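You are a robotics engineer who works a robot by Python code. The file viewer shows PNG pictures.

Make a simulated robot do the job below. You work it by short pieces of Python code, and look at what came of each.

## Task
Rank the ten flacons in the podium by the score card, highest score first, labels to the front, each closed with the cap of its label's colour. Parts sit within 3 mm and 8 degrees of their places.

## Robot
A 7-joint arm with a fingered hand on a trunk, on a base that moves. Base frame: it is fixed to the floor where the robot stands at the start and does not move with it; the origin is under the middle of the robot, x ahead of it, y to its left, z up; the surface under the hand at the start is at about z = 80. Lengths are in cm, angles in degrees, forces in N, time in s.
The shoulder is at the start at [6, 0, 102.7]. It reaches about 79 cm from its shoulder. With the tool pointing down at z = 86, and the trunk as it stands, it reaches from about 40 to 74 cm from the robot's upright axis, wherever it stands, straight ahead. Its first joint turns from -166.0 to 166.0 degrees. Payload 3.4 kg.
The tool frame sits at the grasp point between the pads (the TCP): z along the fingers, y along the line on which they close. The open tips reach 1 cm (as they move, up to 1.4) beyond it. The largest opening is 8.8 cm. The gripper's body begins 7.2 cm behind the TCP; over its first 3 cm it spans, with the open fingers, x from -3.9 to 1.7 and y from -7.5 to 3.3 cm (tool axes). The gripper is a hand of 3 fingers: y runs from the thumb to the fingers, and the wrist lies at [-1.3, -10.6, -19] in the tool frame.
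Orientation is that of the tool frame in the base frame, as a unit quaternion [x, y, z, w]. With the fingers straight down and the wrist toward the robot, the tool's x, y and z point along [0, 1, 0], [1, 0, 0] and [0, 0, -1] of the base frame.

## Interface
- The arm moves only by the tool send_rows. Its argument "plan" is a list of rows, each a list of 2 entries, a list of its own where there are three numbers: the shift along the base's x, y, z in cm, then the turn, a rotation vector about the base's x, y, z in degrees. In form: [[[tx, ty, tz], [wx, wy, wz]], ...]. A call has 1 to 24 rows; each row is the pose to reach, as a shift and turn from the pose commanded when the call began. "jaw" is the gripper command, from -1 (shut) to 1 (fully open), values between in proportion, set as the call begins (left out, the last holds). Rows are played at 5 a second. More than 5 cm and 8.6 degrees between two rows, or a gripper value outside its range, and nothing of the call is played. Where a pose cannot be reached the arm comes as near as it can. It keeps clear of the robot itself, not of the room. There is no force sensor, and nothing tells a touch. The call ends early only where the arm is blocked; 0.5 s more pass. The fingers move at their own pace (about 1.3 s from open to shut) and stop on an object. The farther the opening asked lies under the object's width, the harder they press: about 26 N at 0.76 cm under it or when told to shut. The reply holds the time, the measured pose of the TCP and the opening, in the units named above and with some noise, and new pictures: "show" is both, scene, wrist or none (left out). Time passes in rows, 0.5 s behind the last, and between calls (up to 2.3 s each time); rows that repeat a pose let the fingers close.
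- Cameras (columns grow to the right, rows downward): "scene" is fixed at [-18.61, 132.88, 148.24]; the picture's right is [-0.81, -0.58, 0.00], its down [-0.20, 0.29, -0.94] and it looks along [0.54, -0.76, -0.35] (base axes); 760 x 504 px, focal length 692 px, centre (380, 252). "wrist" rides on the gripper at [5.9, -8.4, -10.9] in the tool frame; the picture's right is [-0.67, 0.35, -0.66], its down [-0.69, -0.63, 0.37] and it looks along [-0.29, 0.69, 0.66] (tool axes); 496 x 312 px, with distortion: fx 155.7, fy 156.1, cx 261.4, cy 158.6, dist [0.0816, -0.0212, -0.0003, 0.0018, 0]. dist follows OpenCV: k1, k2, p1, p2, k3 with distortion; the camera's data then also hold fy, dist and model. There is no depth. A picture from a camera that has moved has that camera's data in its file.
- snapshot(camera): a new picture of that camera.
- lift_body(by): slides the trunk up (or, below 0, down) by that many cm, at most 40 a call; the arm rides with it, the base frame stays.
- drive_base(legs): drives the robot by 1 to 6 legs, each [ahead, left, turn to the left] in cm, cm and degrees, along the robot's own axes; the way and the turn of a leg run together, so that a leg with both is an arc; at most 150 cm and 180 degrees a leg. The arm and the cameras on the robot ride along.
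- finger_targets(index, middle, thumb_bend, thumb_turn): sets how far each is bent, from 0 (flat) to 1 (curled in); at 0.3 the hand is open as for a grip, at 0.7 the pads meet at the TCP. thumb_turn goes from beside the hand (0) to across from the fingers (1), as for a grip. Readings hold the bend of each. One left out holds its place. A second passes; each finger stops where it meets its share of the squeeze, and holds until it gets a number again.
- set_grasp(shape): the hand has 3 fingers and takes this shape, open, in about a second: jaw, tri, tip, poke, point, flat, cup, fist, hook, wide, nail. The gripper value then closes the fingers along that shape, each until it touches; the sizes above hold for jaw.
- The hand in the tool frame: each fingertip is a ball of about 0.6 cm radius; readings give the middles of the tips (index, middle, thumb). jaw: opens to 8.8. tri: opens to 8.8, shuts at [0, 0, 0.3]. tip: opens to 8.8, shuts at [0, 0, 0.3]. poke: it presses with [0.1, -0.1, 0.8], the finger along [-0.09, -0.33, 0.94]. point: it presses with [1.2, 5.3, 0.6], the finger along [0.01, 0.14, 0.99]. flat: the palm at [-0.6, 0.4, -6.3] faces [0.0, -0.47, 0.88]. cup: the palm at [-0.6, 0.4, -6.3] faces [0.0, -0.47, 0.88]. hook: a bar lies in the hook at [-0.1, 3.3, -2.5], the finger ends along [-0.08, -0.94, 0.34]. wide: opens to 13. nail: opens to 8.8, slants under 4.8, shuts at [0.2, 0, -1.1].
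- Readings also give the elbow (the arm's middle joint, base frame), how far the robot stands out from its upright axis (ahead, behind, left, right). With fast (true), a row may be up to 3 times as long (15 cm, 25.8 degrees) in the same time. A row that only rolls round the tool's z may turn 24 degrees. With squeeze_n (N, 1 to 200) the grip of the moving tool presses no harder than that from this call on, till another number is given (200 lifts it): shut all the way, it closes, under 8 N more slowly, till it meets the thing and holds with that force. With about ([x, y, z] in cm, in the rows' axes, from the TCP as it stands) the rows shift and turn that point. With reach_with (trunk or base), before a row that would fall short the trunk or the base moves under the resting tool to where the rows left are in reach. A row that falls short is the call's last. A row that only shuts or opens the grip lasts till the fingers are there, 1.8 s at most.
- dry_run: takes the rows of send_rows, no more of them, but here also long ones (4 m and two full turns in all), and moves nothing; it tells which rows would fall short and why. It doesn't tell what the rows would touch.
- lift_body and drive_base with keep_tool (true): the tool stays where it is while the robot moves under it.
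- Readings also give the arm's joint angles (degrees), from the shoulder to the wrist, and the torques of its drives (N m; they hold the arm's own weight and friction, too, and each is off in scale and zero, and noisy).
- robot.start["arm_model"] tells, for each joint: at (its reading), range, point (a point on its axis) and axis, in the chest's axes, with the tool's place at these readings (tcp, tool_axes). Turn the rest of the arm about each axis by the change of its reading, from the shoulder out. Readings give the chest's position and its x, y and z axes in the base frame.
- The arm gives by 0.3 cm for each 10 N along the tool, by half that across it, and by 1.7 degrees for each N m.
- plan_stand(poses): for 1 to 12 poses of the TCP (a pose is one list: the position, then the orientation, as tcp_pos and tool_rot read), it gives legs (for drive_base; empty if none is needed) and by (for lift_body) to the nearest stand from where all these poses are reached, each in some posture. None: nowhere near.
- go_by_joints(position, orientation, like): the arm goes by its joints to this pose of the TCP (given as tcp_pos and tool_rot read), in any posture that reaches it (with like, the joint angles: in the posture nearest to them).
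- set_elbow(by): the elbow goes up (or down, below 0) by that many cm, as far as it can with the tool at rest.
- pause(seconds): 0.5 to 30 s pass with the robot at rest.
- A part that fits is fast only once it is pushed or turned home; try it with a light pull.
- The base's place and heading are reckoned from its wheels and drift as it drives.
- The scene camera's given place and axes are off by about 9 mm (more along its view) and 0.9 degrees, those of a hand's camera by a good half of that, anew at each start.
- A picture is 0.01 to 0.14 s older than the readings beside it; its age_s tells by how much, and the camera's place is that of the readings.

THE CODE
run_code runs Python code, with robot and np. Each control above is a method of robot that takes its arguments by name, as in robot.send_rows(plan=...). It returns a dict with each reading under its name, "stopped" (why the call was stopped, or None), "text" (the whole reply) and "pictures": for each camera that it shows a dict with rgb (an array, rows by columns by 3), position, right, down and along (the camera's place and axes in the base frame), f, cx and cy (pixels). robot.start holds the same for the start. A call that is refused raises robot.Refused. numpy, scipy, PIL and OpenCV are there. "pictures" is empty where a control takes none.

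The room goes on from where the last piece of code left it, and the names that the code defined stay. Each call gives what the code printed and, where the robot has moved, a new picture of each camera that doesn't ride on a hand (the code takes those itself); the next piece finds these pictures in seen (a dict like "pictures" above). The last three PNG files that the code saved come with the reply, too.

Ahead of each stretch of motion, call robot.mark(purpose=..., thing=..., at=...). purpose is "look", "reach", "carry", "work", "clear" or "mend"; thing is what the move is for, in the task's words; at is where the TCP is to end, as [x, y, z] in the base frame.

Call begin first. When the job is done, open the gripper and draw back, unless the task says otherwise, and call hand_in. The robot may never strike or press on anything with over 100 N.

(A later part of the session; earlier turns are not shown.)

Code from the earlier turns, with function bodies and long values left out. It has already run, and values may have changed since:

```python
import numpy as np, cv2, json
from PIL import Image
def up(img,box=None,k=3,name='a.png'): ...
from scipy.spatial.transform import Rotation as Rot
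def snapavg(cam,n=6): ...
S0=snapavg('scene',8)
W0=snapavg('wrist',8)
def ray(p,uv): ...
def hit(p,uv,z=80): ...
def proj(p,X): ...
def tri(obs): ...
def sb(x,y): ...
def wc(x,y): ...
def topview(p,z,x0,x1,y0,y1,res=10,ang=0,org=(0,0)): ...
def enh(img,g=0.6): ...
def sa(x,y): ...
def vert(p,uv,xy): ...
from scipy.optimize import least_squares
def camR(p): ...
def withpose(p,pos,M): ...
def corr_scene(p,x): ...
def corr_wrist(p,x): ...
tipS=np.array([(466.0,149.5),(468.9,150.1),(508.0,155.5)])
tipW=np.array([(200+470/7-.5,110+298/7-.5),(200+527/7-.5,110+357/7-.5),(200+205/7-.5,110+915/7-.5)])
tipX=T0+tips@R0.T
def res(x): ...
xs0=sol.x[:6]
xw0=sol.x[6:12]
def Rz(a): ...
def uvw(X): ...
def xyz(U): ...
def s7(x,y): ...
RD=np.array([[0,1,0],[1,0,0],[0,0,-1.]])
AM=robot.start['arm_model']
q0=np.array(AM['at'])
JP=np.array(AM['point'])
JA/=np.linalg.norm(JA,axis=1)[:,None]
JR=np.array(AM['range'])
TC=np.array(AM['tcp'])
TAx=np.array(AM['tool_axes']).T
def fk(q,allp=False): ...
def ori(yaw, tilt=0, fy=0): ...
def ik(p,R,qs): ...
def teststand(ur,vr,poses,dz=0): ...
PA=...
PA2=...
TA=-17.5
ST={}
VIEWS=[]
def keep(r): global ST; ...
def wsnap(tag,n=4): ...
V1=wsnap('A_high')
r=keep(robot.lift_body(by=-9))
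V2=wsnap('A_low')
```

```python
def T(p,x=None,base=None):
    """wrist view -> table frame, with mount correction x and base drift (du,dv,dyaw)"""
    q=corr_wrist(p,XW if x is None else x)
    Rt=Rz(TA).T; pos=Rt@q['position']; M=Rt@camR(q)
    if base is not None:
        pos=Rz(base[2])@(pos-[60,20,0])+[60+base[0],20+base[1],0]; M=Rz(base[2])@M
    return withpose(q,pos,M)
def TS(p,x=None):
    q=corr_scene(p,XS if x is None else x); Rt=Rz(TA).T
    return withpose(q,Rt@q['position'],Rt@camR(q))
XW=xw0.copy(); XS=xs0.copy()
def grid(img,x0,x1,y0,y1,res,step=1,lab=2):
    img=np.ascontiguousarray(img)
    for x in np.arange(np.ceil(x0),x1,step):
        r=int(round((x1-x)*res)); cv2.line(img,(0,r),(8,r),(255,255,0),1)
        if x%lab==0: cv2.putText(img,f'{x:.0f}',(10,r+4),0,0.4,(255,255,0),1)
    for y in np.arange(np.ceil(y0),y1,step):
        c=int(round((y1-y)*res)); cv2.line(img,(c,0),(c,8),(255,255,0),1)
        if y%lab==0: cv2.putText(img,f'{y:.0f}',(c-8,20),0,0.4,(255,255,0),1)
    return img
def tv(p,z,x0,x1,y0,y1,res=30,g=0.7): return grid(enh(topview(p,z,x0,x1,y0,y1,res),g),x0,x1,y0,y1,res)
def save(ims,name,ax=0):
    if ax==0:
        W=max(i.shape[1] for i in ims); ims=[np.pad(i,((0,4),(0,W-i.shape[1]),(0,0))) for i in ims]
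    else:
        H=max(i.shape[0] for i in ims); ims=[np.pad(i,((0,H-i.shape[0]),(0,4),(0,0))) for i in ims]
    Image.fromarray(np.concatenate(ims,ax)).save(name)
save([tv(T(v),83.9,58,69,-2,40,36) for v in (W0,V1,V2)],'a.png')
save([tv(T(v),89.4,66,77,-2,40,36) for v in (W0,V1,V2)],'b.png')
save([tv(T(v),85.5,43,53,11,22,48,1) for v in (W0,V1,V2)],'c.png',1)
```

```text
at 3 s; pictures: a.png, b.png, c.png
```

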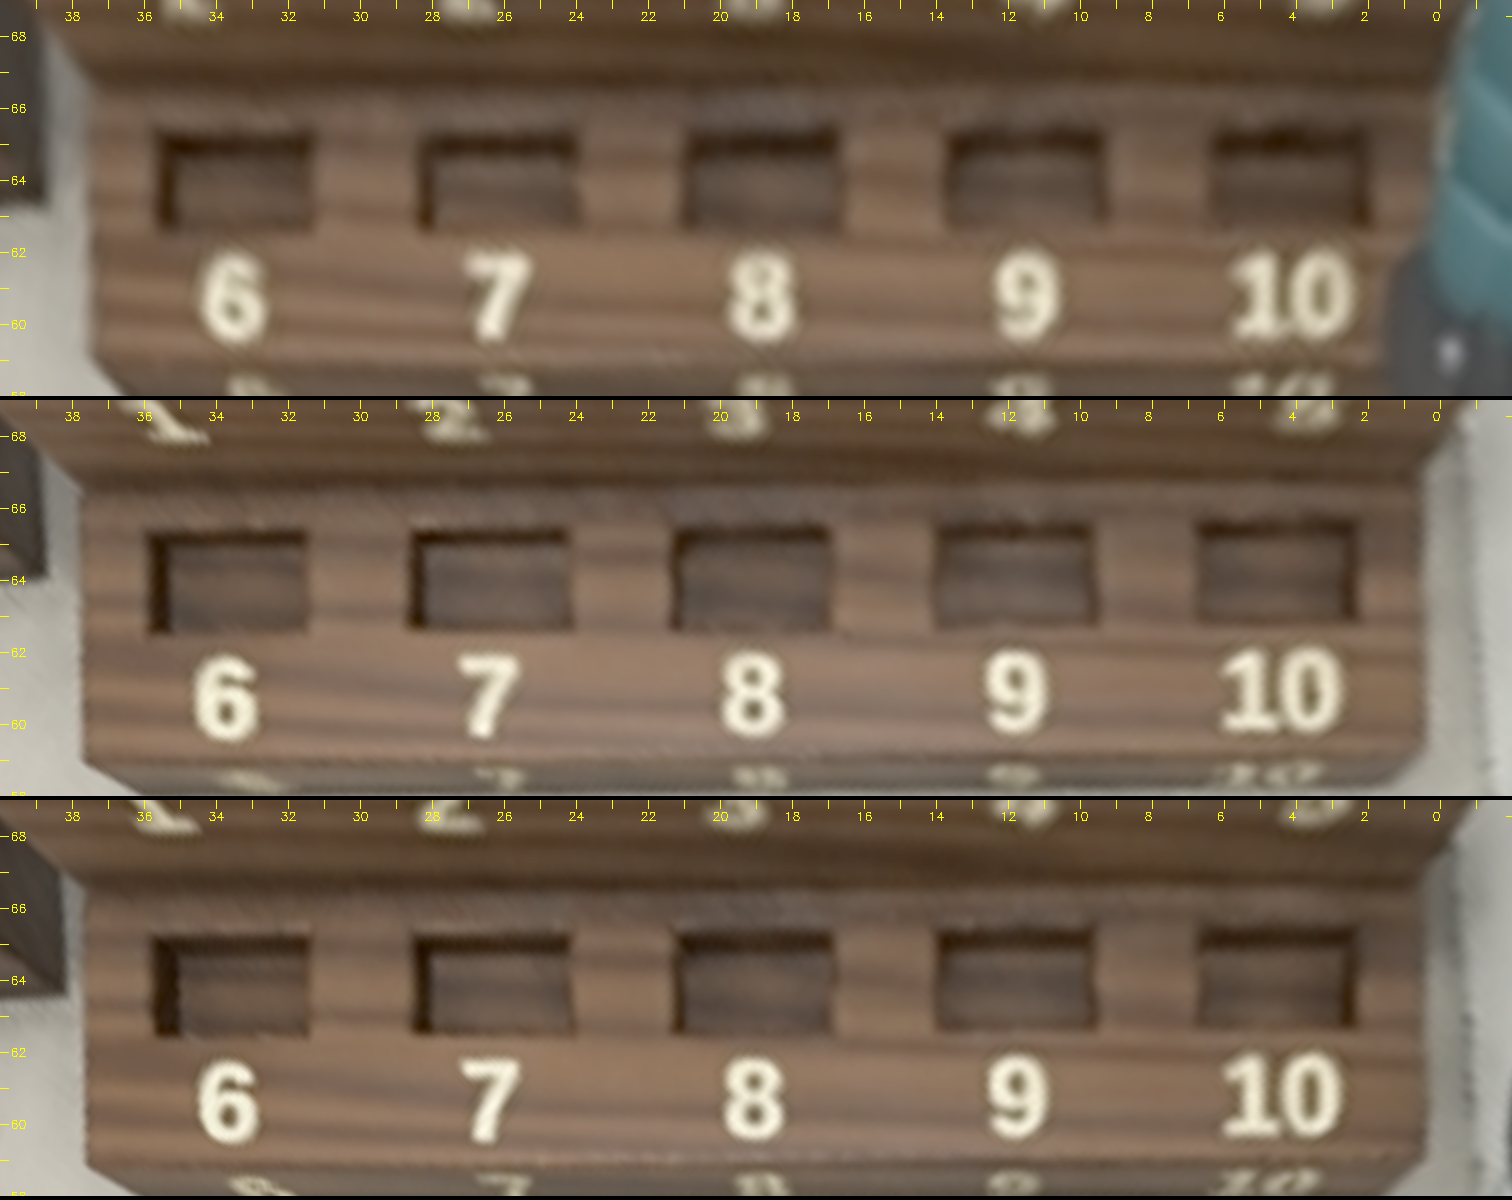

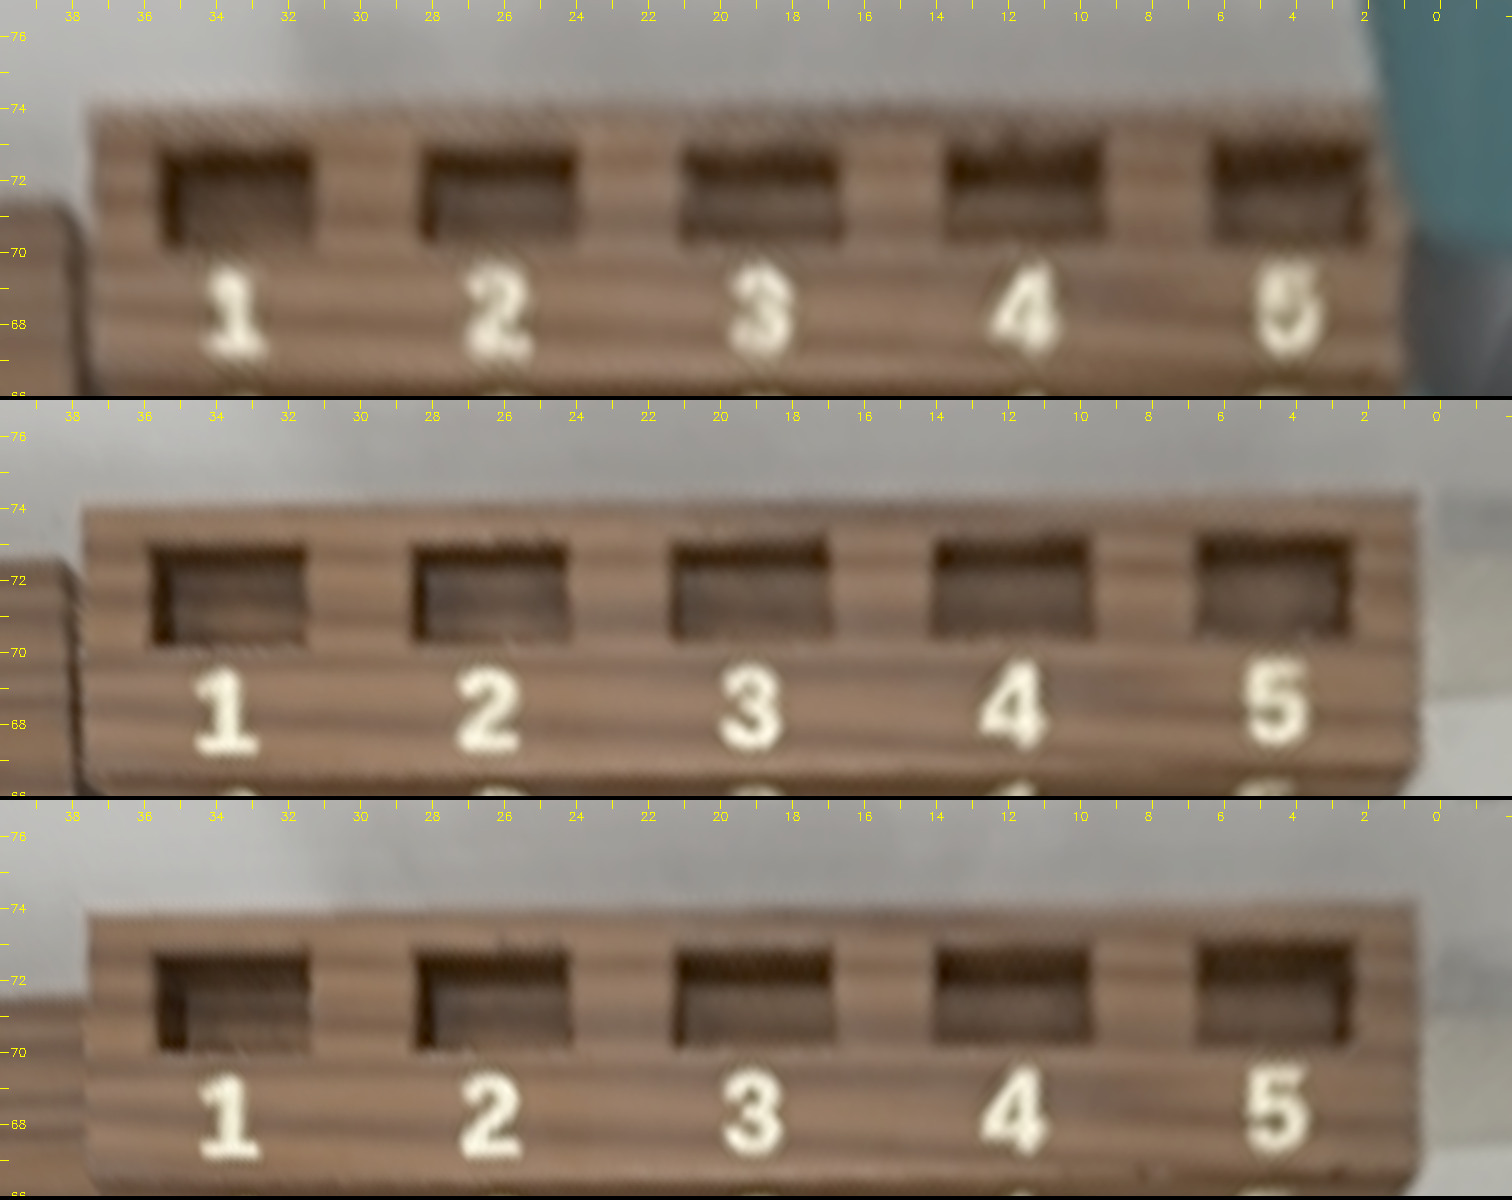

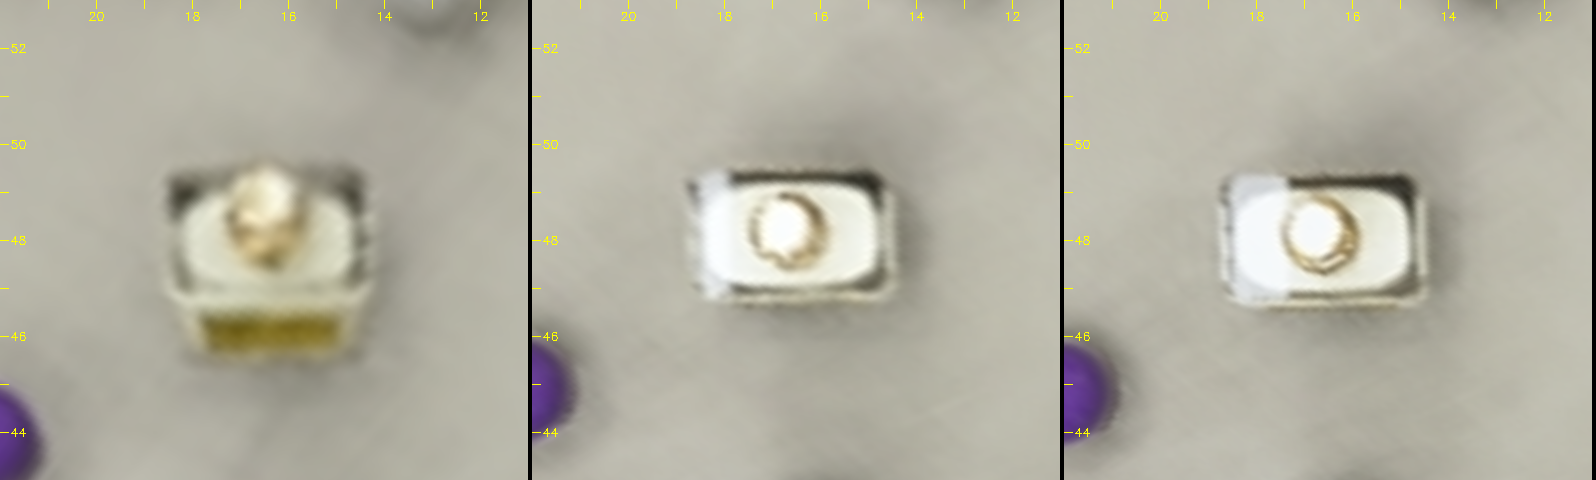

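```python
from scipy import ndimage as ndi
def gray(p):
    if 'lin' not in p: p['lin']=((p['rgb']/255.)**2.2).astype(np.float32)
    return p['lin']
def patch(p,O,ex,ey,hx,hy,res=20,lin=True):
    a=np.arange(-hx,hx+1e-6,1/res); b=np.arange(-hy,hy+1e-6,1/res)
    A,B=np.meshgrid(a,b,indexing='ij'); P=np.array(O)+A[...,None]*np.array(ex)+B[...,None]*np.array(ey)
    uv=proj(p,P.reshape(-1,3)).reshape(A.shape+(2,)).astype(np.float32)
    src=gray(p) if lin else p['rgb']
    return cv2.remap(src,uv[...,0],uv[...,1],cv2.INTER_CUBIC),P,uv
# podium frame = table frame at stand A; landmarks: digit centroids
PITCH=7.3
LM={}
for i in range(5):
    LM[f't{i+1}']=np.array([68.2,33.7-PITCH*i,89.4]); LM[f't{i+6}']=np.array([60.7,33.7-PITCH*i,83.9])
    LM[f'f{i+1}']=np.array([66.55,33.7-PITCH*i,87.2]); LM[f'f{i+6}']=np.array([58.9,33.7-PITCH*i,82.0])
def digit(p,k,X=None,chk=None):
    X=LM[k] if X is None else X
    ex=[1,0,0] if k[0]=='t' else [0,0,1]
    d=X-p['position']; d/=np.linalg.norm(d)
    if d@p['along']<0.45 or abs(d@np.cross(ex,[0,1,0]))<0.25: return None
    if k[0]=='f' and d[0]<0: return None
    for it in range(2):
        im,P,uv=patch(p,X,ex,[0,1,0],1.6,2.2 if k[1:]=='10' else 1.6)
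        H,W=p['rgb'].shape[:2]
        if uv[...,0].min()<1 or uv[...,1].min()<1 or uv[...,0].max()>W-2 or uv[...,1].max()>H-2: return None
        g=im[...,1]; bg=np.percentile(g,35); top=np.percentile(g,98)
        if top<2.2*bg: return None
        w=np.clip(g-bg-0.15*(top-bg),0,None)
        bord=np.concatenate([im[0],im[-1],im[:,0],im[:,-1]])
        if it==1 and (np.mean(bord[:,0]<1.1*bord[:,2])>0.04 or np.mean(bord[:,1]>bg+0.5*(top-bg))>0.03): return None
        X=(P*w[...,None]).sum((0,1))/w.sum()
    return proj(p,X),w.sum()/(top-bg)/400
W0['tag']='start'; W0['stand']=0; V1['stand']=1; V2['stand']=1
for v in (W0,V1,V2):
    t=T(v); v['obs']={}
    for k in LM:
        o=digit(t,k)
        if o is not None: v['obs'][k]=o[0]
    print(v['tag'],list(v['obs']))
print(V2['position'],V2['rd'])
for v in (V1,V2):
    R=Rot.from_quat(v['rd']['tool_rot']).as_matrix(); print(R.T@(v['position']-v['rd']['tcp_pos']), (R.T@camR(v)).T.round(4).tolist())
```

```text
start ['t1', 't6', 'f1', 't2', 't7', 'f2', 't3', 't8', 'f3', 't4', 't9', 'f4', 't5', 't10', 'f5']
A_high ['t1', 't6', 'f1', 't2', 't7', 'f2', 't3', 't8', 'f3', 't4', 't9', 'f4', 't5', 't10', 'f5']
A_low ['t1', 't6', 'f1', 'f6', 't2', 't7', 'f2', 'f7', 't3', 't8', 'f3', 'f8', 't4', 't9', 'f4', 't5', 't10', 'f5']
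[ 48.05   0.17 117.6 ] {'tcp_pos': [54.34, -7.91, 106.68], 'tool_rot': [0.805, 0.593, 0.0, 0.001], 'fingertips': [[0.51, 4.92, 0.21], [-0.84, 4.97, 0.29], [-0.03, -4.96, 0.11]], 'width': 8.78, 'robot x, y, heading': [9.97, 7.38, -17.5], 'joint angles': [1.1, -8.9, -3.2, 94.7, 2.6, 57.3, -5.2], 'chest position': [10.28, 7.19, 93.7], 'chest axes': [[0.9541, -0.2994, 0.0005], [0.2994, 0.9541, -0.0005], [-0.0003, 0.0007, 1.0]], 'bend': [0.3, 0.3, 0.3, 0.97]}
[  5.88  -8.29 -10.99] [[-0.6719, 0.3465, -0.6547], [-0.6835, -0.6305, 0.3678], [-0.2853, 0.6946, 0.6604]]
[  5.84  -8.39 -10.94] [[-0.6708, 0.3459, -0.656], [-0.6836, -0.6314, 0.3661], [-0.2876, 0.694, 0.66]]
at 3 s; pictures: none, as the robot has not moved
```

```python
from scipy.spatial.transform import Slerp
RT=Rz(TA)
CAMP=np.array([5.87,-8.37,-10.95]); 
def cur():
    return RT.T@np.array(ST['tcp_pos']), RT.T@Rot.from_quat(ST['tool_rot']).as_matrix()
def jawv(w): return float(np.clip(w/8.78*2-1,-1,1))
def path(p0,R0,wps,blend=4.0,vmax=4.4,wmax=7.8,a0=0.4,vend=0.3,slow=None):
    P=[np.array(p0,float)]+[np.array(w[0],float) for w in wps]; Rs=[R0]
    for w in wps: Rs.append(Rs[-1] if w[1] is None else w[1])
    n=len(P)-1
    # dense polyline in (pos, s) with rounded corners
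    L=[max(np.linalg.norm(P[i+1]-P[i]),np.degrees(Rot.from_matrix(Rs[i+1]@Rs[i].T).magnitude())*vmax/wmax,1e-3) for i in range(n)]
    Q=[np.r_[P[i],i] for i in range(n+1)]; pts=[Q[0]]
    for i in range(1,n):
        a=min(blend/L[i-1],0.5); b=min(blend/L[i],0.5)
        A=Q[i]+(Q[i-1]-Q[i])*a; B=Q[i]+(Q[i+1]-Q[i])*b
        pts+=list(np.linspace(pts[-1],A,40)[1:])
        pts+=[(1-t)**2*A+2*t*(1-t)*Q[i]+t*t*B for t in np.linspace(0,1,20)[1:]]
    pts+=list(np.linspace(pts[-1],Q[-1],40)[1:]); pts=np.array(pts)
    sl=Slerp(np.arange(n+1),Rot.from_matrix(np.array(Rs))); rr=sl(np.clip(pts[:,3],0,n))
    ds=np.maximum(np.linalg.norm(np.diff(pts[:,:3],axis=0),axis=1)/vmax,np.degrees((rr[1:]*rr[:-1].inv()).magnitude())/wmax)+1e-9
    s=np.r_[0,np.cumsum(ds)]; S=s[-1]
    N=1
    while True:
        k=np.arange(N); v=np.minimum(np.minimum(a0+0.35*k,vend+0.3*(N-1-k)),1.0)
        if v.sum()>=S: break
        N+=1
    si=np.cumsum(v)*S/v.sum()
    q=np.stack([np.interp(si,s,pts[:,j]) for j in range(4)],1)
    return q[:,:3],sl(np.clip(q[:,3],0,n)).as_matrix()
def torows(ps,Rs,p0,R0):
    return [[(RT@(p-p0)).tolist(),np.degrees(RT@Rot.from_matrix(R@R0.T).as_rotvec()).tolist()] for p,R in zip(ps,Rs)]
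def brief(r):
    p,R=cur(); e=Rot.from_matrix(R@RD.T).as_euler('ZYX',degrees=True)
    print('t',r['time_s'],'tcp',p,'ypr',e,'w',r['width'],'q',r['joint angles'],'trunk',r['trunk travel left (down, up)'])
    extra=[l for l in r['text'].split('\n') if l.split(':')[0] not in ('time_s','tcp_pos','tool_rot','width','shape','bend','fingertips','joint angles','joint torques','elbow','trunk travel left (down, up)','robot x, y, heading','stands out','chest position','chest axes')]
    if extra: print('  !',extra)
def go(wps,jaw=None,dry=False,start=None,hold=0,sq=None,**kw):
    p0,R0=cur() if start is None else start
    ps,Rs=path(p0,R0,wps,**kw)
    if hold: ps=np.vstack([ps]+[ps[-1:]]*hold); Rs=np.concatenate([Rs]+[Rs[-1:]]*hold)
    if dry:
        idx=np.unique(np.round(np.linspace(0,len(ps)-1,min(24,len(ps)))).astype(int))
        r=robot.dry_run(plan=torows(ps[idx],Rs[idx],p0,R0)); print(len(ps),'rows;',r['text'].split('\n')[0]); return
    i=0
    while i<len(ps):
        rows=torows(ps[i:i+24],Rs[i:i+24],p0,R0); a={}
        if i==0 and jaw is not None: a['jaw']=jaw
        if i==0 and sq is not None: a['squeeze_n']=sq
        r=keep(robot.send_rows(plan=rows,**a))
        if r['stopped']: break
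        j=min(i+24,len(ps))-1; p0,R0=ps[j],Rs[j]; i+=24
    brief(r); return r
def mark(pu,th,p): robot.mark(purpose=pu,thing=th,at=[float(a) for a in np.round(xyz(p),1)])
STAND=1
def look(tag,n=4):
    v=wsnap(tag,n); v['stand']=STAND; return v
wps=[((48.05,16.6,91.0),ori(-1))]
go(wps,dry=True)
mark('reach','Jasmine flacon',(48.05,16.6,84.4))
go(wps,jaw=jawv(5.4))
V3=look('jas_hover'); print(ST['fingertips'])
up(V3['rgb'],None,3,'a.png')
```

```text
7 rows; every row is in reach
t 5.8 tcp [48.15 16.52 90.73] ypr [-0.89  0.19  0.13] w 5.69 q [1.0, -19.5, 11.8, 133.2, -6.8, 30.1, 17.2] trunk [-41.0, 18.0]
  ! ["joints allow a turn about the tool's z of: [140.0, -180.0]"]
[[0.47, 3.26, 0.42], [-0.89, 3.22, 0.23], [-0.01, -3.37, 0.3]]
at 6 s; pictures: scene, a.png
```

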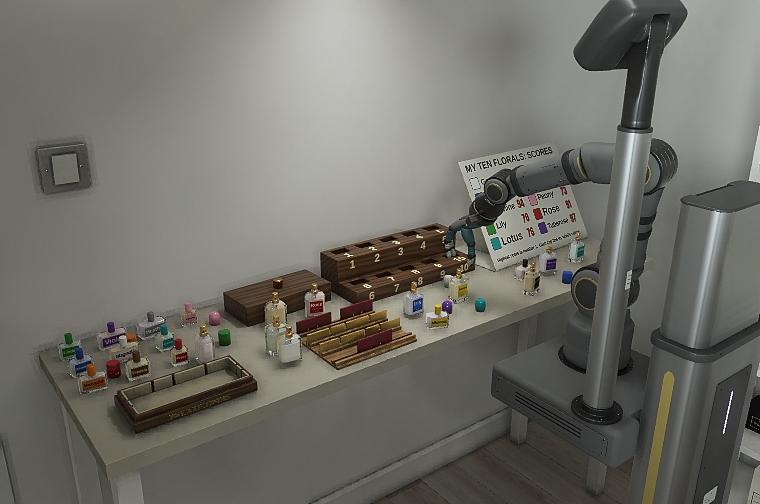

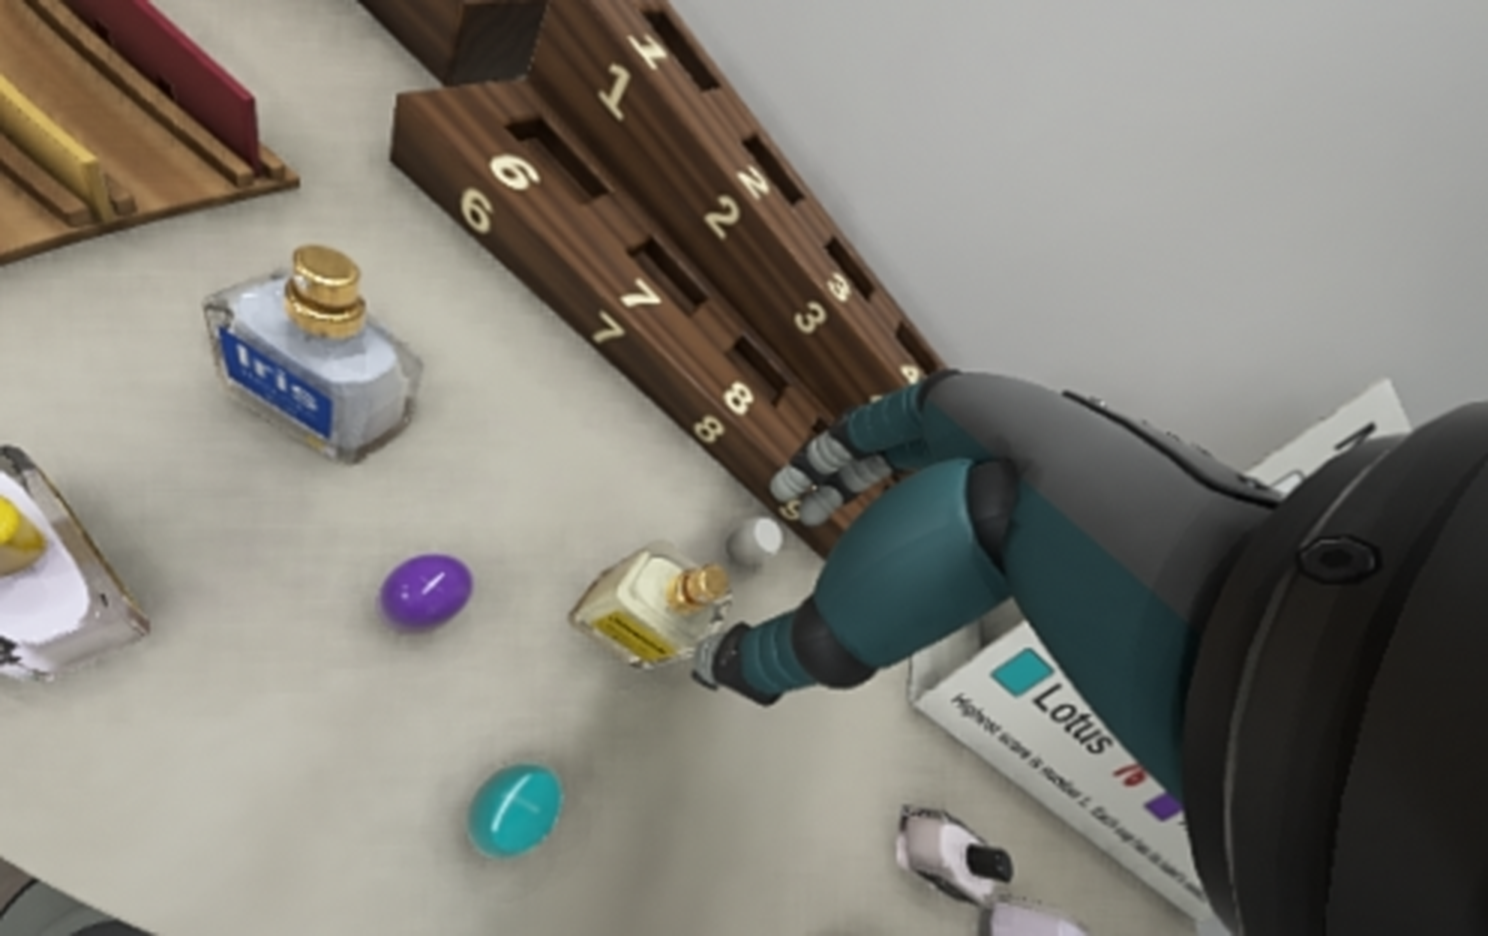

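```python
def getobs(v,t=None):
    t=T(v,base=BASE.get(v['stand'])) if t is None else t; t['lin']=gray(v); v['obs']={}
    for k in LM:
        o=digit(t,k)
        if o is not None: v['obs'][k]=o[0]
    return list(v['obs'])
BASE={0:np.zeros(3),1:np.zeros(3)}
print(getobs(V3))
S0['obs']={}
ts=TS(S0)
for k in LM:
    if k[0]=='f':
        o=digit(ts,k)
        if o is not None: S0['obs'][k]=o[0]
print(list(S0['obs']))
KS=list(LM)
def jitter(t,d): return withpose(t,t['position']+d[:3],Rot.from_rotvec(np.radians(d[3:])).as_matrix()@camR(t))
def BA(views,verbose=True):
    global XW,XS,LM
    stands=sorted({v['stand'] for v in views}-{1}); ns=len(stands); nv=len(views)
    def un(x):
        b={1:np.zeros(3)}; 
        for i,s in enumerate(stands): b[s]=x[12+3*i:15+3*i]
        o=12+3*ns
        return x[:6],x[6:12],b,x[o:o+60].reshape(20,3),x[o+60:].reshape(nv,6)
    def f(x):
        xw,xs,b,L,J=un(x); r=[xw[:3]/0.35,xw[3:]/0.4,xs[:3]/0.8,xs[3:]/0.6,(J[:,:3]/0.04).ravel(),(J[:,3:]/0.08).ravel()]
        for s in stands: r.append(b[s]/[1,1,1])
        for v,j in zip(views,J):
            if not v['obs']: continue
            t=jitter(T(v,xw,b[v['stand']]),j); idx=[KS.index(k) for k in v['obs']]
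            r.append(((proj(t,L[idx])-np.array(list(v['obs'].values())))/0.2).ravel())
        idx=[KS.index(k) for k in S0['obs']]
        r.append(((proj(TS(S0,xs),L[idx])-np.array(list(S0['obs'].values())))/0.3).ravel())
        r.append(((proj(corr_scene(S0,xs),tipX)-tipS)/1.5).ravel())
        r.append(((proj(corr_wrist(W0,xw),tipX)-tipW)/2).ravel())
        for g in (range(1,6),range(6,11)):
            z=L[[KS.index(f't{i}') for i in g],2]; r.append((z-z.mean())/0.01)
            q=L[[KS.index(f'f{i}') for i in g]]; r.append(np.diff(q[:,0],2)/0.02); r.append((q[:,2]-q[:,2].mean())/0.15)
        r.append((L-L0).ravel()/2)
        return np.concatenate(r)
    L0=np.array([LM[k] for k in KS])
    x=np.r_[XW,XS,np.ravel([BASE.get(s,np.zeros(3)) for s in stands]),L0.ravel(),np.zeros(nv*6)]
    s=least_squares(f,x,loss='soft_l1',max_nfev=15); xw,xs,b,L,J=un(s.x)
    XW,XS=xw,xs; BASE.update(b); LM={k:L[i] for i,k in enumerate(KS)}
    cov=np.linalg.inv(s.jac.T@s.jac)
    print('XW',XW,'sd',np.sqrt(np.diag(cov))[:6],'\nXS',XS,'base',b,'rms',np.sqrt(np.mean(s.fun**2)))
    for v,j in zip(views,J):
        v['jit']=j
        if verbose and v['obs']:
            t=TT(v); e=proj(t,[LM[k] for k in v['obs']])-np.array(list(v['obs'].values())); print(v['tag'],j,len(v['obs']),np.sqrt(np.mean(e**2)).round(2))
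def TT(v): 
    t=jitter(T(v,XW,BASE.get(v['stand'])),v.get('jit',np.zeros(6))); t['lin']=gray(v); return t
BA([W0,V1,V2,V3])
for v in (W0,V1,V2,V3): getobs(v,TT(v))
BA([W0,V1,V2,V3])
print({k:LM[k] for k in ('t1','t5','t6','t10','f1','f6')})
def vcam(t,X,half=5.0,size=500):
    X=np.array(X,float); a=X-t['position']; D=np.linalg.norm(a); a/=D
    r=np.cross(a,[0,0,1.]); r/=np.linalg.norm(r); d=np.cross(a,r)
    vc={'position':t['position'],'right':r,'down':d,'along':a,'f':size/2/half*D,'cx':size/2-.5,'cy':size/2-.5}
    g=np.stack(np.meshgrid(np.arange(size),np.arange(size)),-1).reshape(-1,2)
    uv=proj(t,t['position']+ray(vc,g)*D).reshape(size,size,2).astype(np.float32)
    vc['rgb']=cv2.remap(t['rgb'],uv[...,0],uv[...,1],cv2.INTER_CUBIC); return vc
def draw(vc,polys,col=(255,0,0),img=None):
    img=vc['rgb'].copy() if img is None else img
    for P in polys:
        uv=np.atleast_2d(proj(vc,P)); cv2.polylines(img,[np.round(uv*16).astype(np.int32)],False,col,1,cv2.LINE_AA,4)
    return img
def circ(r,z,n=32): a=np.linspace(0,2*np.pi,n+1); return np.stack([r*np.cos(a),r*np.sin(a),np.full_like(a,z)],1)
def rect(hx,hy,z): return np.array([[hx,hy,z],[hx,-hy,z],[-hx,-hy,z],[-hx,hy,z],[hx,hy,z]],float)
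FD=dict(hx=1.3,hy=2.1,H=5.3,top=8.15,rh=0.6,rc=0.78,zc=7.0,ly=1.45,l0=1.3,l1=4.3)
def flac(pos,R,d=None):
    d=FD if d is None else d
    Ps=[rect(d['hx'],d['hy'],0),circ(d['rh'],d['top']),circ(d['rc'],d['zc'])]+[np.array([[sx*d['hx'],sy*d['hy'],0],[sx*d['hx'],sy*d['hy'],d['H']]]) for sx in(-1,1) for sy in(-1,1)]
    Ps.append(np.array([[-d['hx'],y*d['ly'],z] for y,z in ((1,d['l0']),(-1,d['l0']),(-1,d['l1']),(1,d['l1']),(1,d['l0']))]))
    return [P@R.T+pos for P in Ps]
ims=[];ims2=[]
for t in (TT(V3),TT(W0),TS(S0)):
    vc=vcam(t,(48.05,16.6,84)); ims.append(draw(vc,flac([48.05,16.6,80],Rz(-1))))
    vc=vcam(t,(48.2,30.05,84)); ims2.append(draw(vc,flac([48.2,30.05,80],Rz(-3))))
Image.fromarray(np.vstack([np.hstack(ims),np.hstack(ims2)])).save('a.png')
```

```text
['t1', 't6', 'f1', 'f6', 't2', 't7', 'f2', 'f7', 't3', 't8', 'f3', 'f8']
['f1', 'f6', 'f2', 'f7', 'f3', 'f4', 'f5']
XW [ 0.26  0.03 -0.03 -0.29 -0.06  1.05] sd [0.11 0.15 0.2  0.33 0.16 0.21] 
XS [-1.74  0.39  0.12  0.11  0.1  -0.17] base {1: array([0., 0., 0.]), 0: array([0.12, 0.36, 0.27])} rms 0.3790174297133165
start [ 0.    0.   -0.01 -0.02  0.02  0.  ] 15 0.07
A_high [-0.01 -0.01  0.   -0.01  0.03 -0.04] 15 0.08
A_low [ 0.02  0.01 -0.01  0.04 -0.04  0.02] 18 0.08
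jas_hover [-0.01 -0.01  0.01 -0.01 -0.02 -0.01] 12 0.07
XW [ 0.26  0.02 -0.02 -0.29 -0.06  1.03] sd [0.11 0.14 0.2  0.33 0.16 0.21] 
XS [-1.69  0.38  0.12  0.1   0.12 -0.17] base {1: array([0., 0., 0.]), 0: array([0.12, 0.36, 0.3 ])} rms 0.3897552131514605
start [ 0.    0.   -0.01 -0.03  0.02  0.  ] 19 0.08
A_high [-0.01 -0.01  0.   -0.01  0.03 -0.03] 17 0.08
A_low [ 0.02  0.01 -0.    0.04 -0.04  0.02] 20 0.08
jas_hover [-0.01 -0.01  0.01 -0.01 -0.01 -0.01] 12 0.07
{'t1': array([68.52, 33.89, 89.21]), 't5': array([68.57,  4.5 , 89.21]), 't6': array([60.83, 33.94, 83.83]), 't10': array([60.77,  4.37, 83.83]), 'f1': array([66.81, 33.88, 87.33]), 'f6': array([59.04, 33.94, 82.11])}
at 6 s; pictures: a.png
```

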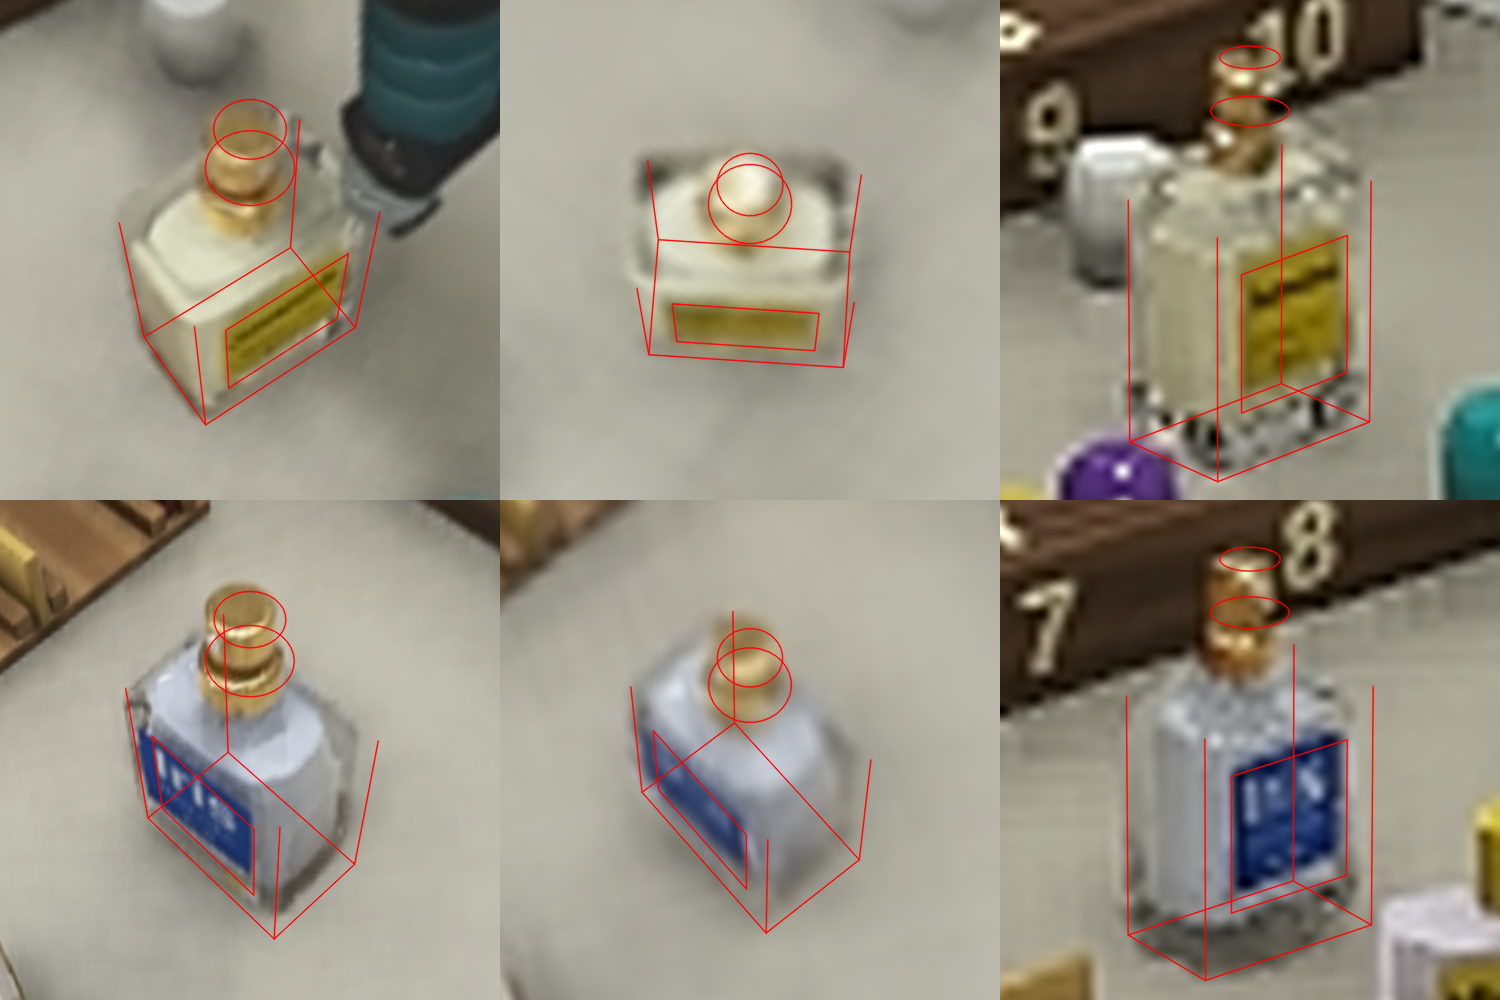

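```python
def seg(a,b,n=6,m=0.15):
    a=np.array(a,float);b=np.array(b,float); t=np.linspace(m,1-m,n)[:,None]
    return a+(b-a)*t, np.tile((b-a)/np.linalg.norm(b-a),(n,1))
def cat(L): return np.vstack([l[0] for l in L]),np.vstack([l[1] for l in L])
def findedges(t,P,Tn,rng=2.0,minc=12):
    uv=np.atleast_2d(proj(t,P)); d=np.atleast_2d(proj(t,P+0.02*Tn))-uv; d/=np.linalg.norm(d,axis=1)[:,None]+1e-12
    n=np.stack([-d[:,1],d[:,0]],1); s=np.arange(-rng-1.5,rng+1.51,0.25)
    img=t['rgb'].astype(np.float32); prof=0
    for o in (-0.6,0,0.6):
        q=(uv[:,None]+s[None,:,None]*n[:,None]+o*d[:,None]).astype(np.float32)
        prof=prof+cv2.remap(img,q[...,0],q[...,1],cv2.INTER_CUBIC)/3
    g=np.linalg.norm(ndi.gaussian_filter1d(prof,1.2,axis=1,order=1,mode='nearest'),axis=2)*4
    w=np.exp(-0.5*(s/(rng*0.9))**2)*(np.abs(s)<=rng)
    pk=np.zeros_like(g,bool); pk[:,1:-1]=(g[:,1:-1]>=g[:,:-2])&(g[:,1:-1]>g[:,2:])
    sc=g*w*pk; i=np.clip(np.argmax(sc,1),1,len(s)-2); k=np.arange(len(i))
    a,b,c=g[k,i-1],g[k,i],g[k,i+1]; off=s[i]+0.25*np.clip(0.5*(a-c)/(a-2*b+c-1e-9),-1,1)
    H,W=img.shape[:2]
    ok=(sc[k,i]>0)&(b>minc)&(uv[:,0]>3)&(uv[:,1]>3)&(uv[:,0]<W-4)&(uv[:,1]<H-4)
    dd=P-t['position']; ok&=(dd@t['along'])/np.linalg.norm(dd,axis=1)>0.4
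    return uv+off[:,None]*n,n,ok
def edgefit(fn,x0,cams,sd,rngs=(2.5,1.8,1.2,1.2),minc=12,sig=0.25,verbose=True):
    x=np.array(x0,float); x0=x.copy(); sd=np.array(sd,float)
    for rng in rngs:
        E=[findedges(t,*fn(x,t),rng,minc) for t in cams]
        def f(y):
            r=[(((np.atleast_2d(proj(t,fn(y,t)[0]))-e[0])*e[1]).sum(1)/sig)[e[2]] for t,e in zip(cams,E)]
            return np.concatenate(r+[(y-x0)/sd])
        s=least_squares(f,x,loss='cauchy',f_scale=1.0,x_scale=sd); x=s.x
    sdv=np.sqrt(np.diag(np.linalg.inv(s.jac.T@s.jac)))
    if verbose: print('fit',x,'sd',sdv,'n',[int(e[2].sum()) for e in E],'med',round(float(np.median(np.abs(s.fun)))*sig,2))
    return x
z1=LM['t6'][2]; z2=LM['t1'][2]
def podfn(x,t):
    u6,v6,yaw,pitch,du,hx,hy,za,zb=x; L=[]
    for row,(uu,z) in enumerate(((0,za),(du,zb))):
        for i in range(5):
            c=rect(hx,hy,z)+[uu,-pitch*i,0]
            L+=[seg(c[j],c[j+1],4,0.2) for j in range(4)]
    P,Tn=cat(L); return P@Rz(yaw).T+[u6,v6,0],Tn@Rz(yaw).T
np.set_printoptions(precision=3)
cams=[TT(v) for v in (W0,V1,V2)]
XP=edgefit(podfn,[64.2,33.9,0,7.35,7.7,1.4,2.2,z1,z2],cams,[1,1,1,.2,.3,.2,.2,.05,.05],minc=5)
for c in cams+[TT(V3)]: edgefit(podfn,XP,[c],[1,1,1,.2,.3,.2,.2,.001,.001],minc=5)
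def basefn(x,t):
    uf,zt,z0,vl=x
    return cat([seg([uf,36,z0],[uf,14,z0],20),seg([uf,36,zt],[uf,14,zt],20),seg([uf,vl,z0],[uf,vl,zt],5),seg([uf,vl,zt],[uf+7,vl,zt],8)])
edgefit(basefn,[59.05,z1,80.1,37.9],[TT(V3),TT(V2),TT(W0)],[.05,.02,.5,.5],minc=4)
save([tv(TT(V2),z1,58,69,-2,40,36),tv(TT(V2),z2,66,77,-2,40,36),tv(TT(V2),z1-1.2,58,69,-2,40,36)],'a.png')
```

```text
fit [64.187 33.876 -0.107  7.347  7.825  1.455  2.265 83.679 89.036] sd [0.04  0.037 0.037 0.014 0.033 0.008 0.008 0.076 0.064] n [148, 158, 158] med 0.16
fit [64.161 33.908  0.061  7.369  7.836  1.416  2.273 83.679 89.036] sd [0.03  0.024 0.082 0.01  0.037 0.018 0.013 0.001 0.001] n [147] med 0.1
fit [64.189 33.853 -0.109  7.334  7.824  1.466  2.281 83.679 89.036] sd [0.017 0.019 0.056 0.008 0.024 0.011 0.012 0.001 0.001] n [158] med 0.15
fit [64.2   33.869 -0.158  7.344  7.818  1.452  2.249 83.679 89.036] sd [0.018 0.016 0.056 0.007 0.023 0.011 0.011 0.001 0.001] n [158] med 0.15
fit [64.238 33.893 -0.145  7.356  7.784  1.364  2.204 83.679 89.036] sd [0.021 0.012 0.092 0.008 0.045 0.018 0.009 0.001 0.001] n [127] med 0.16
fit [59.089 83.805 80.361 37.962] sd [0.017 0.036 0.029 0.024] n [53, 53, 52] med 0.13
at 6 s; pictures: a.png
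```

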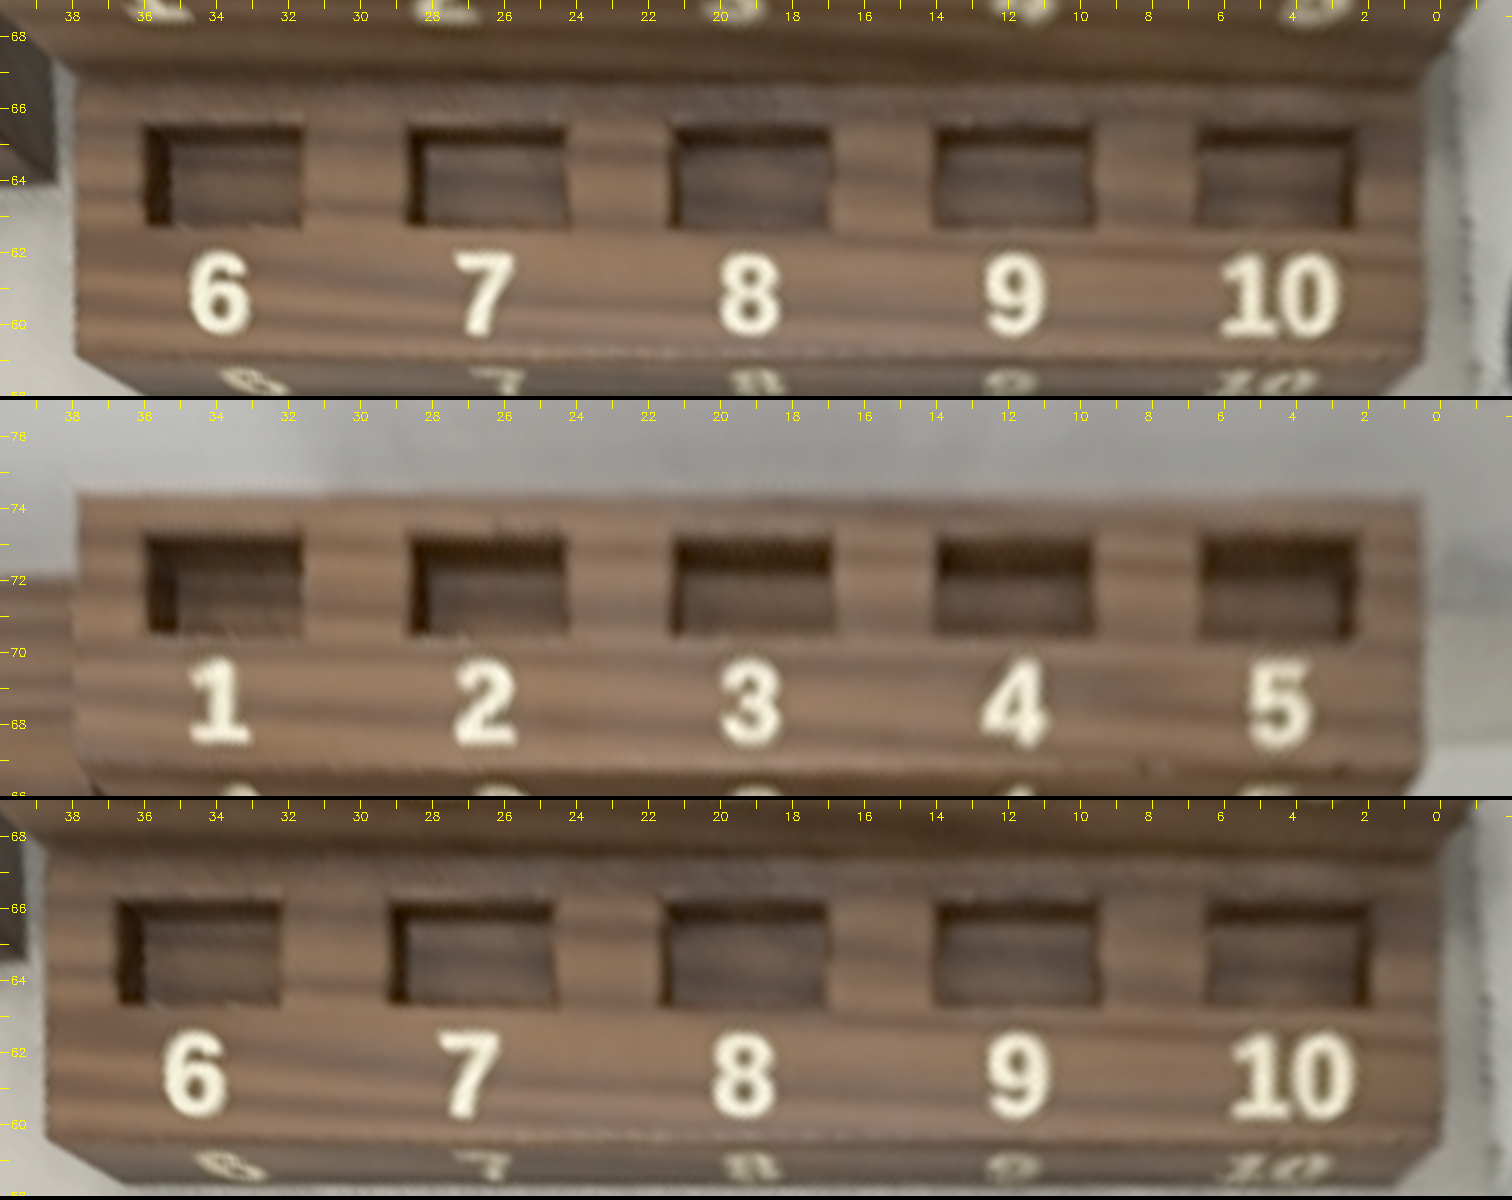

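```python
ZT=80.25
def arc(r,z,t,Rm,pos,a0,a1,n):
    d=Rm.T@(np.array(pos)+Rm@[0,0,z]-t['position']); b=np.arctan2(d[1],d[0]); a=b+np.radians(np.linspace(a0,a1,n))
    return np.stack([r*np.cos(a),r*np.sin(a),np.full(n,z)],1),np.stack([-np.sin(a),np.cos(a),np.zeros(n)],1)
def sil(r,za,zb,t,Rm,pos,n=3):
    d=Rm.T@(np.array(pos)-t['position']); b=np.arctan2(d[1],d[0]); D=np.hypot(d[0],d[1]); e=np.pi/2+np.arcsin(min(r/max(D,1e-6),1))
    return cat([seg([r*np.cos(b+s*e),r*np.sin(b+s*e),za],[r*np.cos(b+s*e),r*np.sin(b+s*e),zb],n) for s in (-1,1)])
def flacfn(pos,Rm,d,t,label=True,neck=True):
    L=[]
    if neck:
        L+=[arc(d['rh'],d['top'],t,Rm,pos,-80,80,9),sil(d['rh'],d['top']-0.7,d['top'],t,Rm,pos),arc(d['rc'],d['zb'],t,Rm,pos,105,255,9),sil(d['rc'],d['zb'],d['zb']+0.6,t,Rm,pos)]
    if label:
        c=np.array([[-d['hx'],y*d['ly'],z] for y,z in ((1,d['l0']),(-1,d['l0']),(-1,d['l1']),(1,d['l1']),(1,d['l0']))])
        L+=[seg(c[j],c[j+1],8 if j%2==0 else 5,0.15) for j in range(4)]
    P,Tn=cat(L); return P@Rm.T+pos,Tn@Rm.T
FD.update(zb=5.9,top=8.0,l0=1.3,l1=4.2)
FK=['rh','rc','top','zb','hx','ly','l0','l1']
def fn(x,t):
    d=dict(FD); d.update(zip(FK,x[3:])); return flacfn(np.array([x[0],x[1],ZT]),Rz(x[2]),d,t,label=t.get('lab',True))
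def nolab(t): t=dict(t); t['lab']=False; return t
sdF=[.5,.5,5,.1,.1,.3,.3,.1,.2,.4,.4]
xi=edgefit(fn,[48.2,30.25,-4]+[FD[k] for k in FK],[TT(V3),TT(W0),TS(S0)],sdF)
xj=edgefit(fn,[48.15,16.7,0]+list(xi[3:]),[TT(V3),TT(W0),TS(S0),nolab(TT(V2)),nolab(TT(V1))],sdF)
def dots(vc,P,col=(255,0,0),img=None):
    img=vc['rgb'].copy() if img is None else img
    for u in np.atleast_2d(proj(vc,P)): cv2.circle(img,(int(round(u[0]*16)),int(round(u[1]*16))),24,col,-1,cv2.LINE_AA,4)
    return img
rows=[]
for x in (xj,xi):
    ims=[]
    for t in (TT(V3),TT(V2) if x is xj else TT(W0),TS(S0)):
        vc=vcam(t,(x[0],x[1],84.3),4.8); im=dots(vc,fn(x,t)[0]); 
        ims.append(draw(vc,[rect(1.3,2.1,z)@Rz(x[2]).T+[x[0],x[1],ZT] for z in (0,5.3)],(0,0,255),im))
    rows.append(np.hstack(ims))
Image.fromarray(np.vstack(rows)).save('a.png')
```

```text
fit [48.271 30.357  1.704  0.589  0.736  7.805  5.678  1.388  1.5    1.538  4.322] sd [0.013 0.011 0.468 0.007 0.012 0.023 0.028 0.013 0.016 0.029 0.03 ] n [56, 54, 56] med 0.15
fit [48.058 16.752  0.767  0.513  0.761  7.936  5.758  1.331  1.465  1.528  4.451] sd [0.007 0.007 0.548 0.007 0.008 0.029 0.034 0.018 0.017 0.038 0.041] n [51, 55, 56, 30, 30] med 0.15
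at 6 s; pictures: a.png
```

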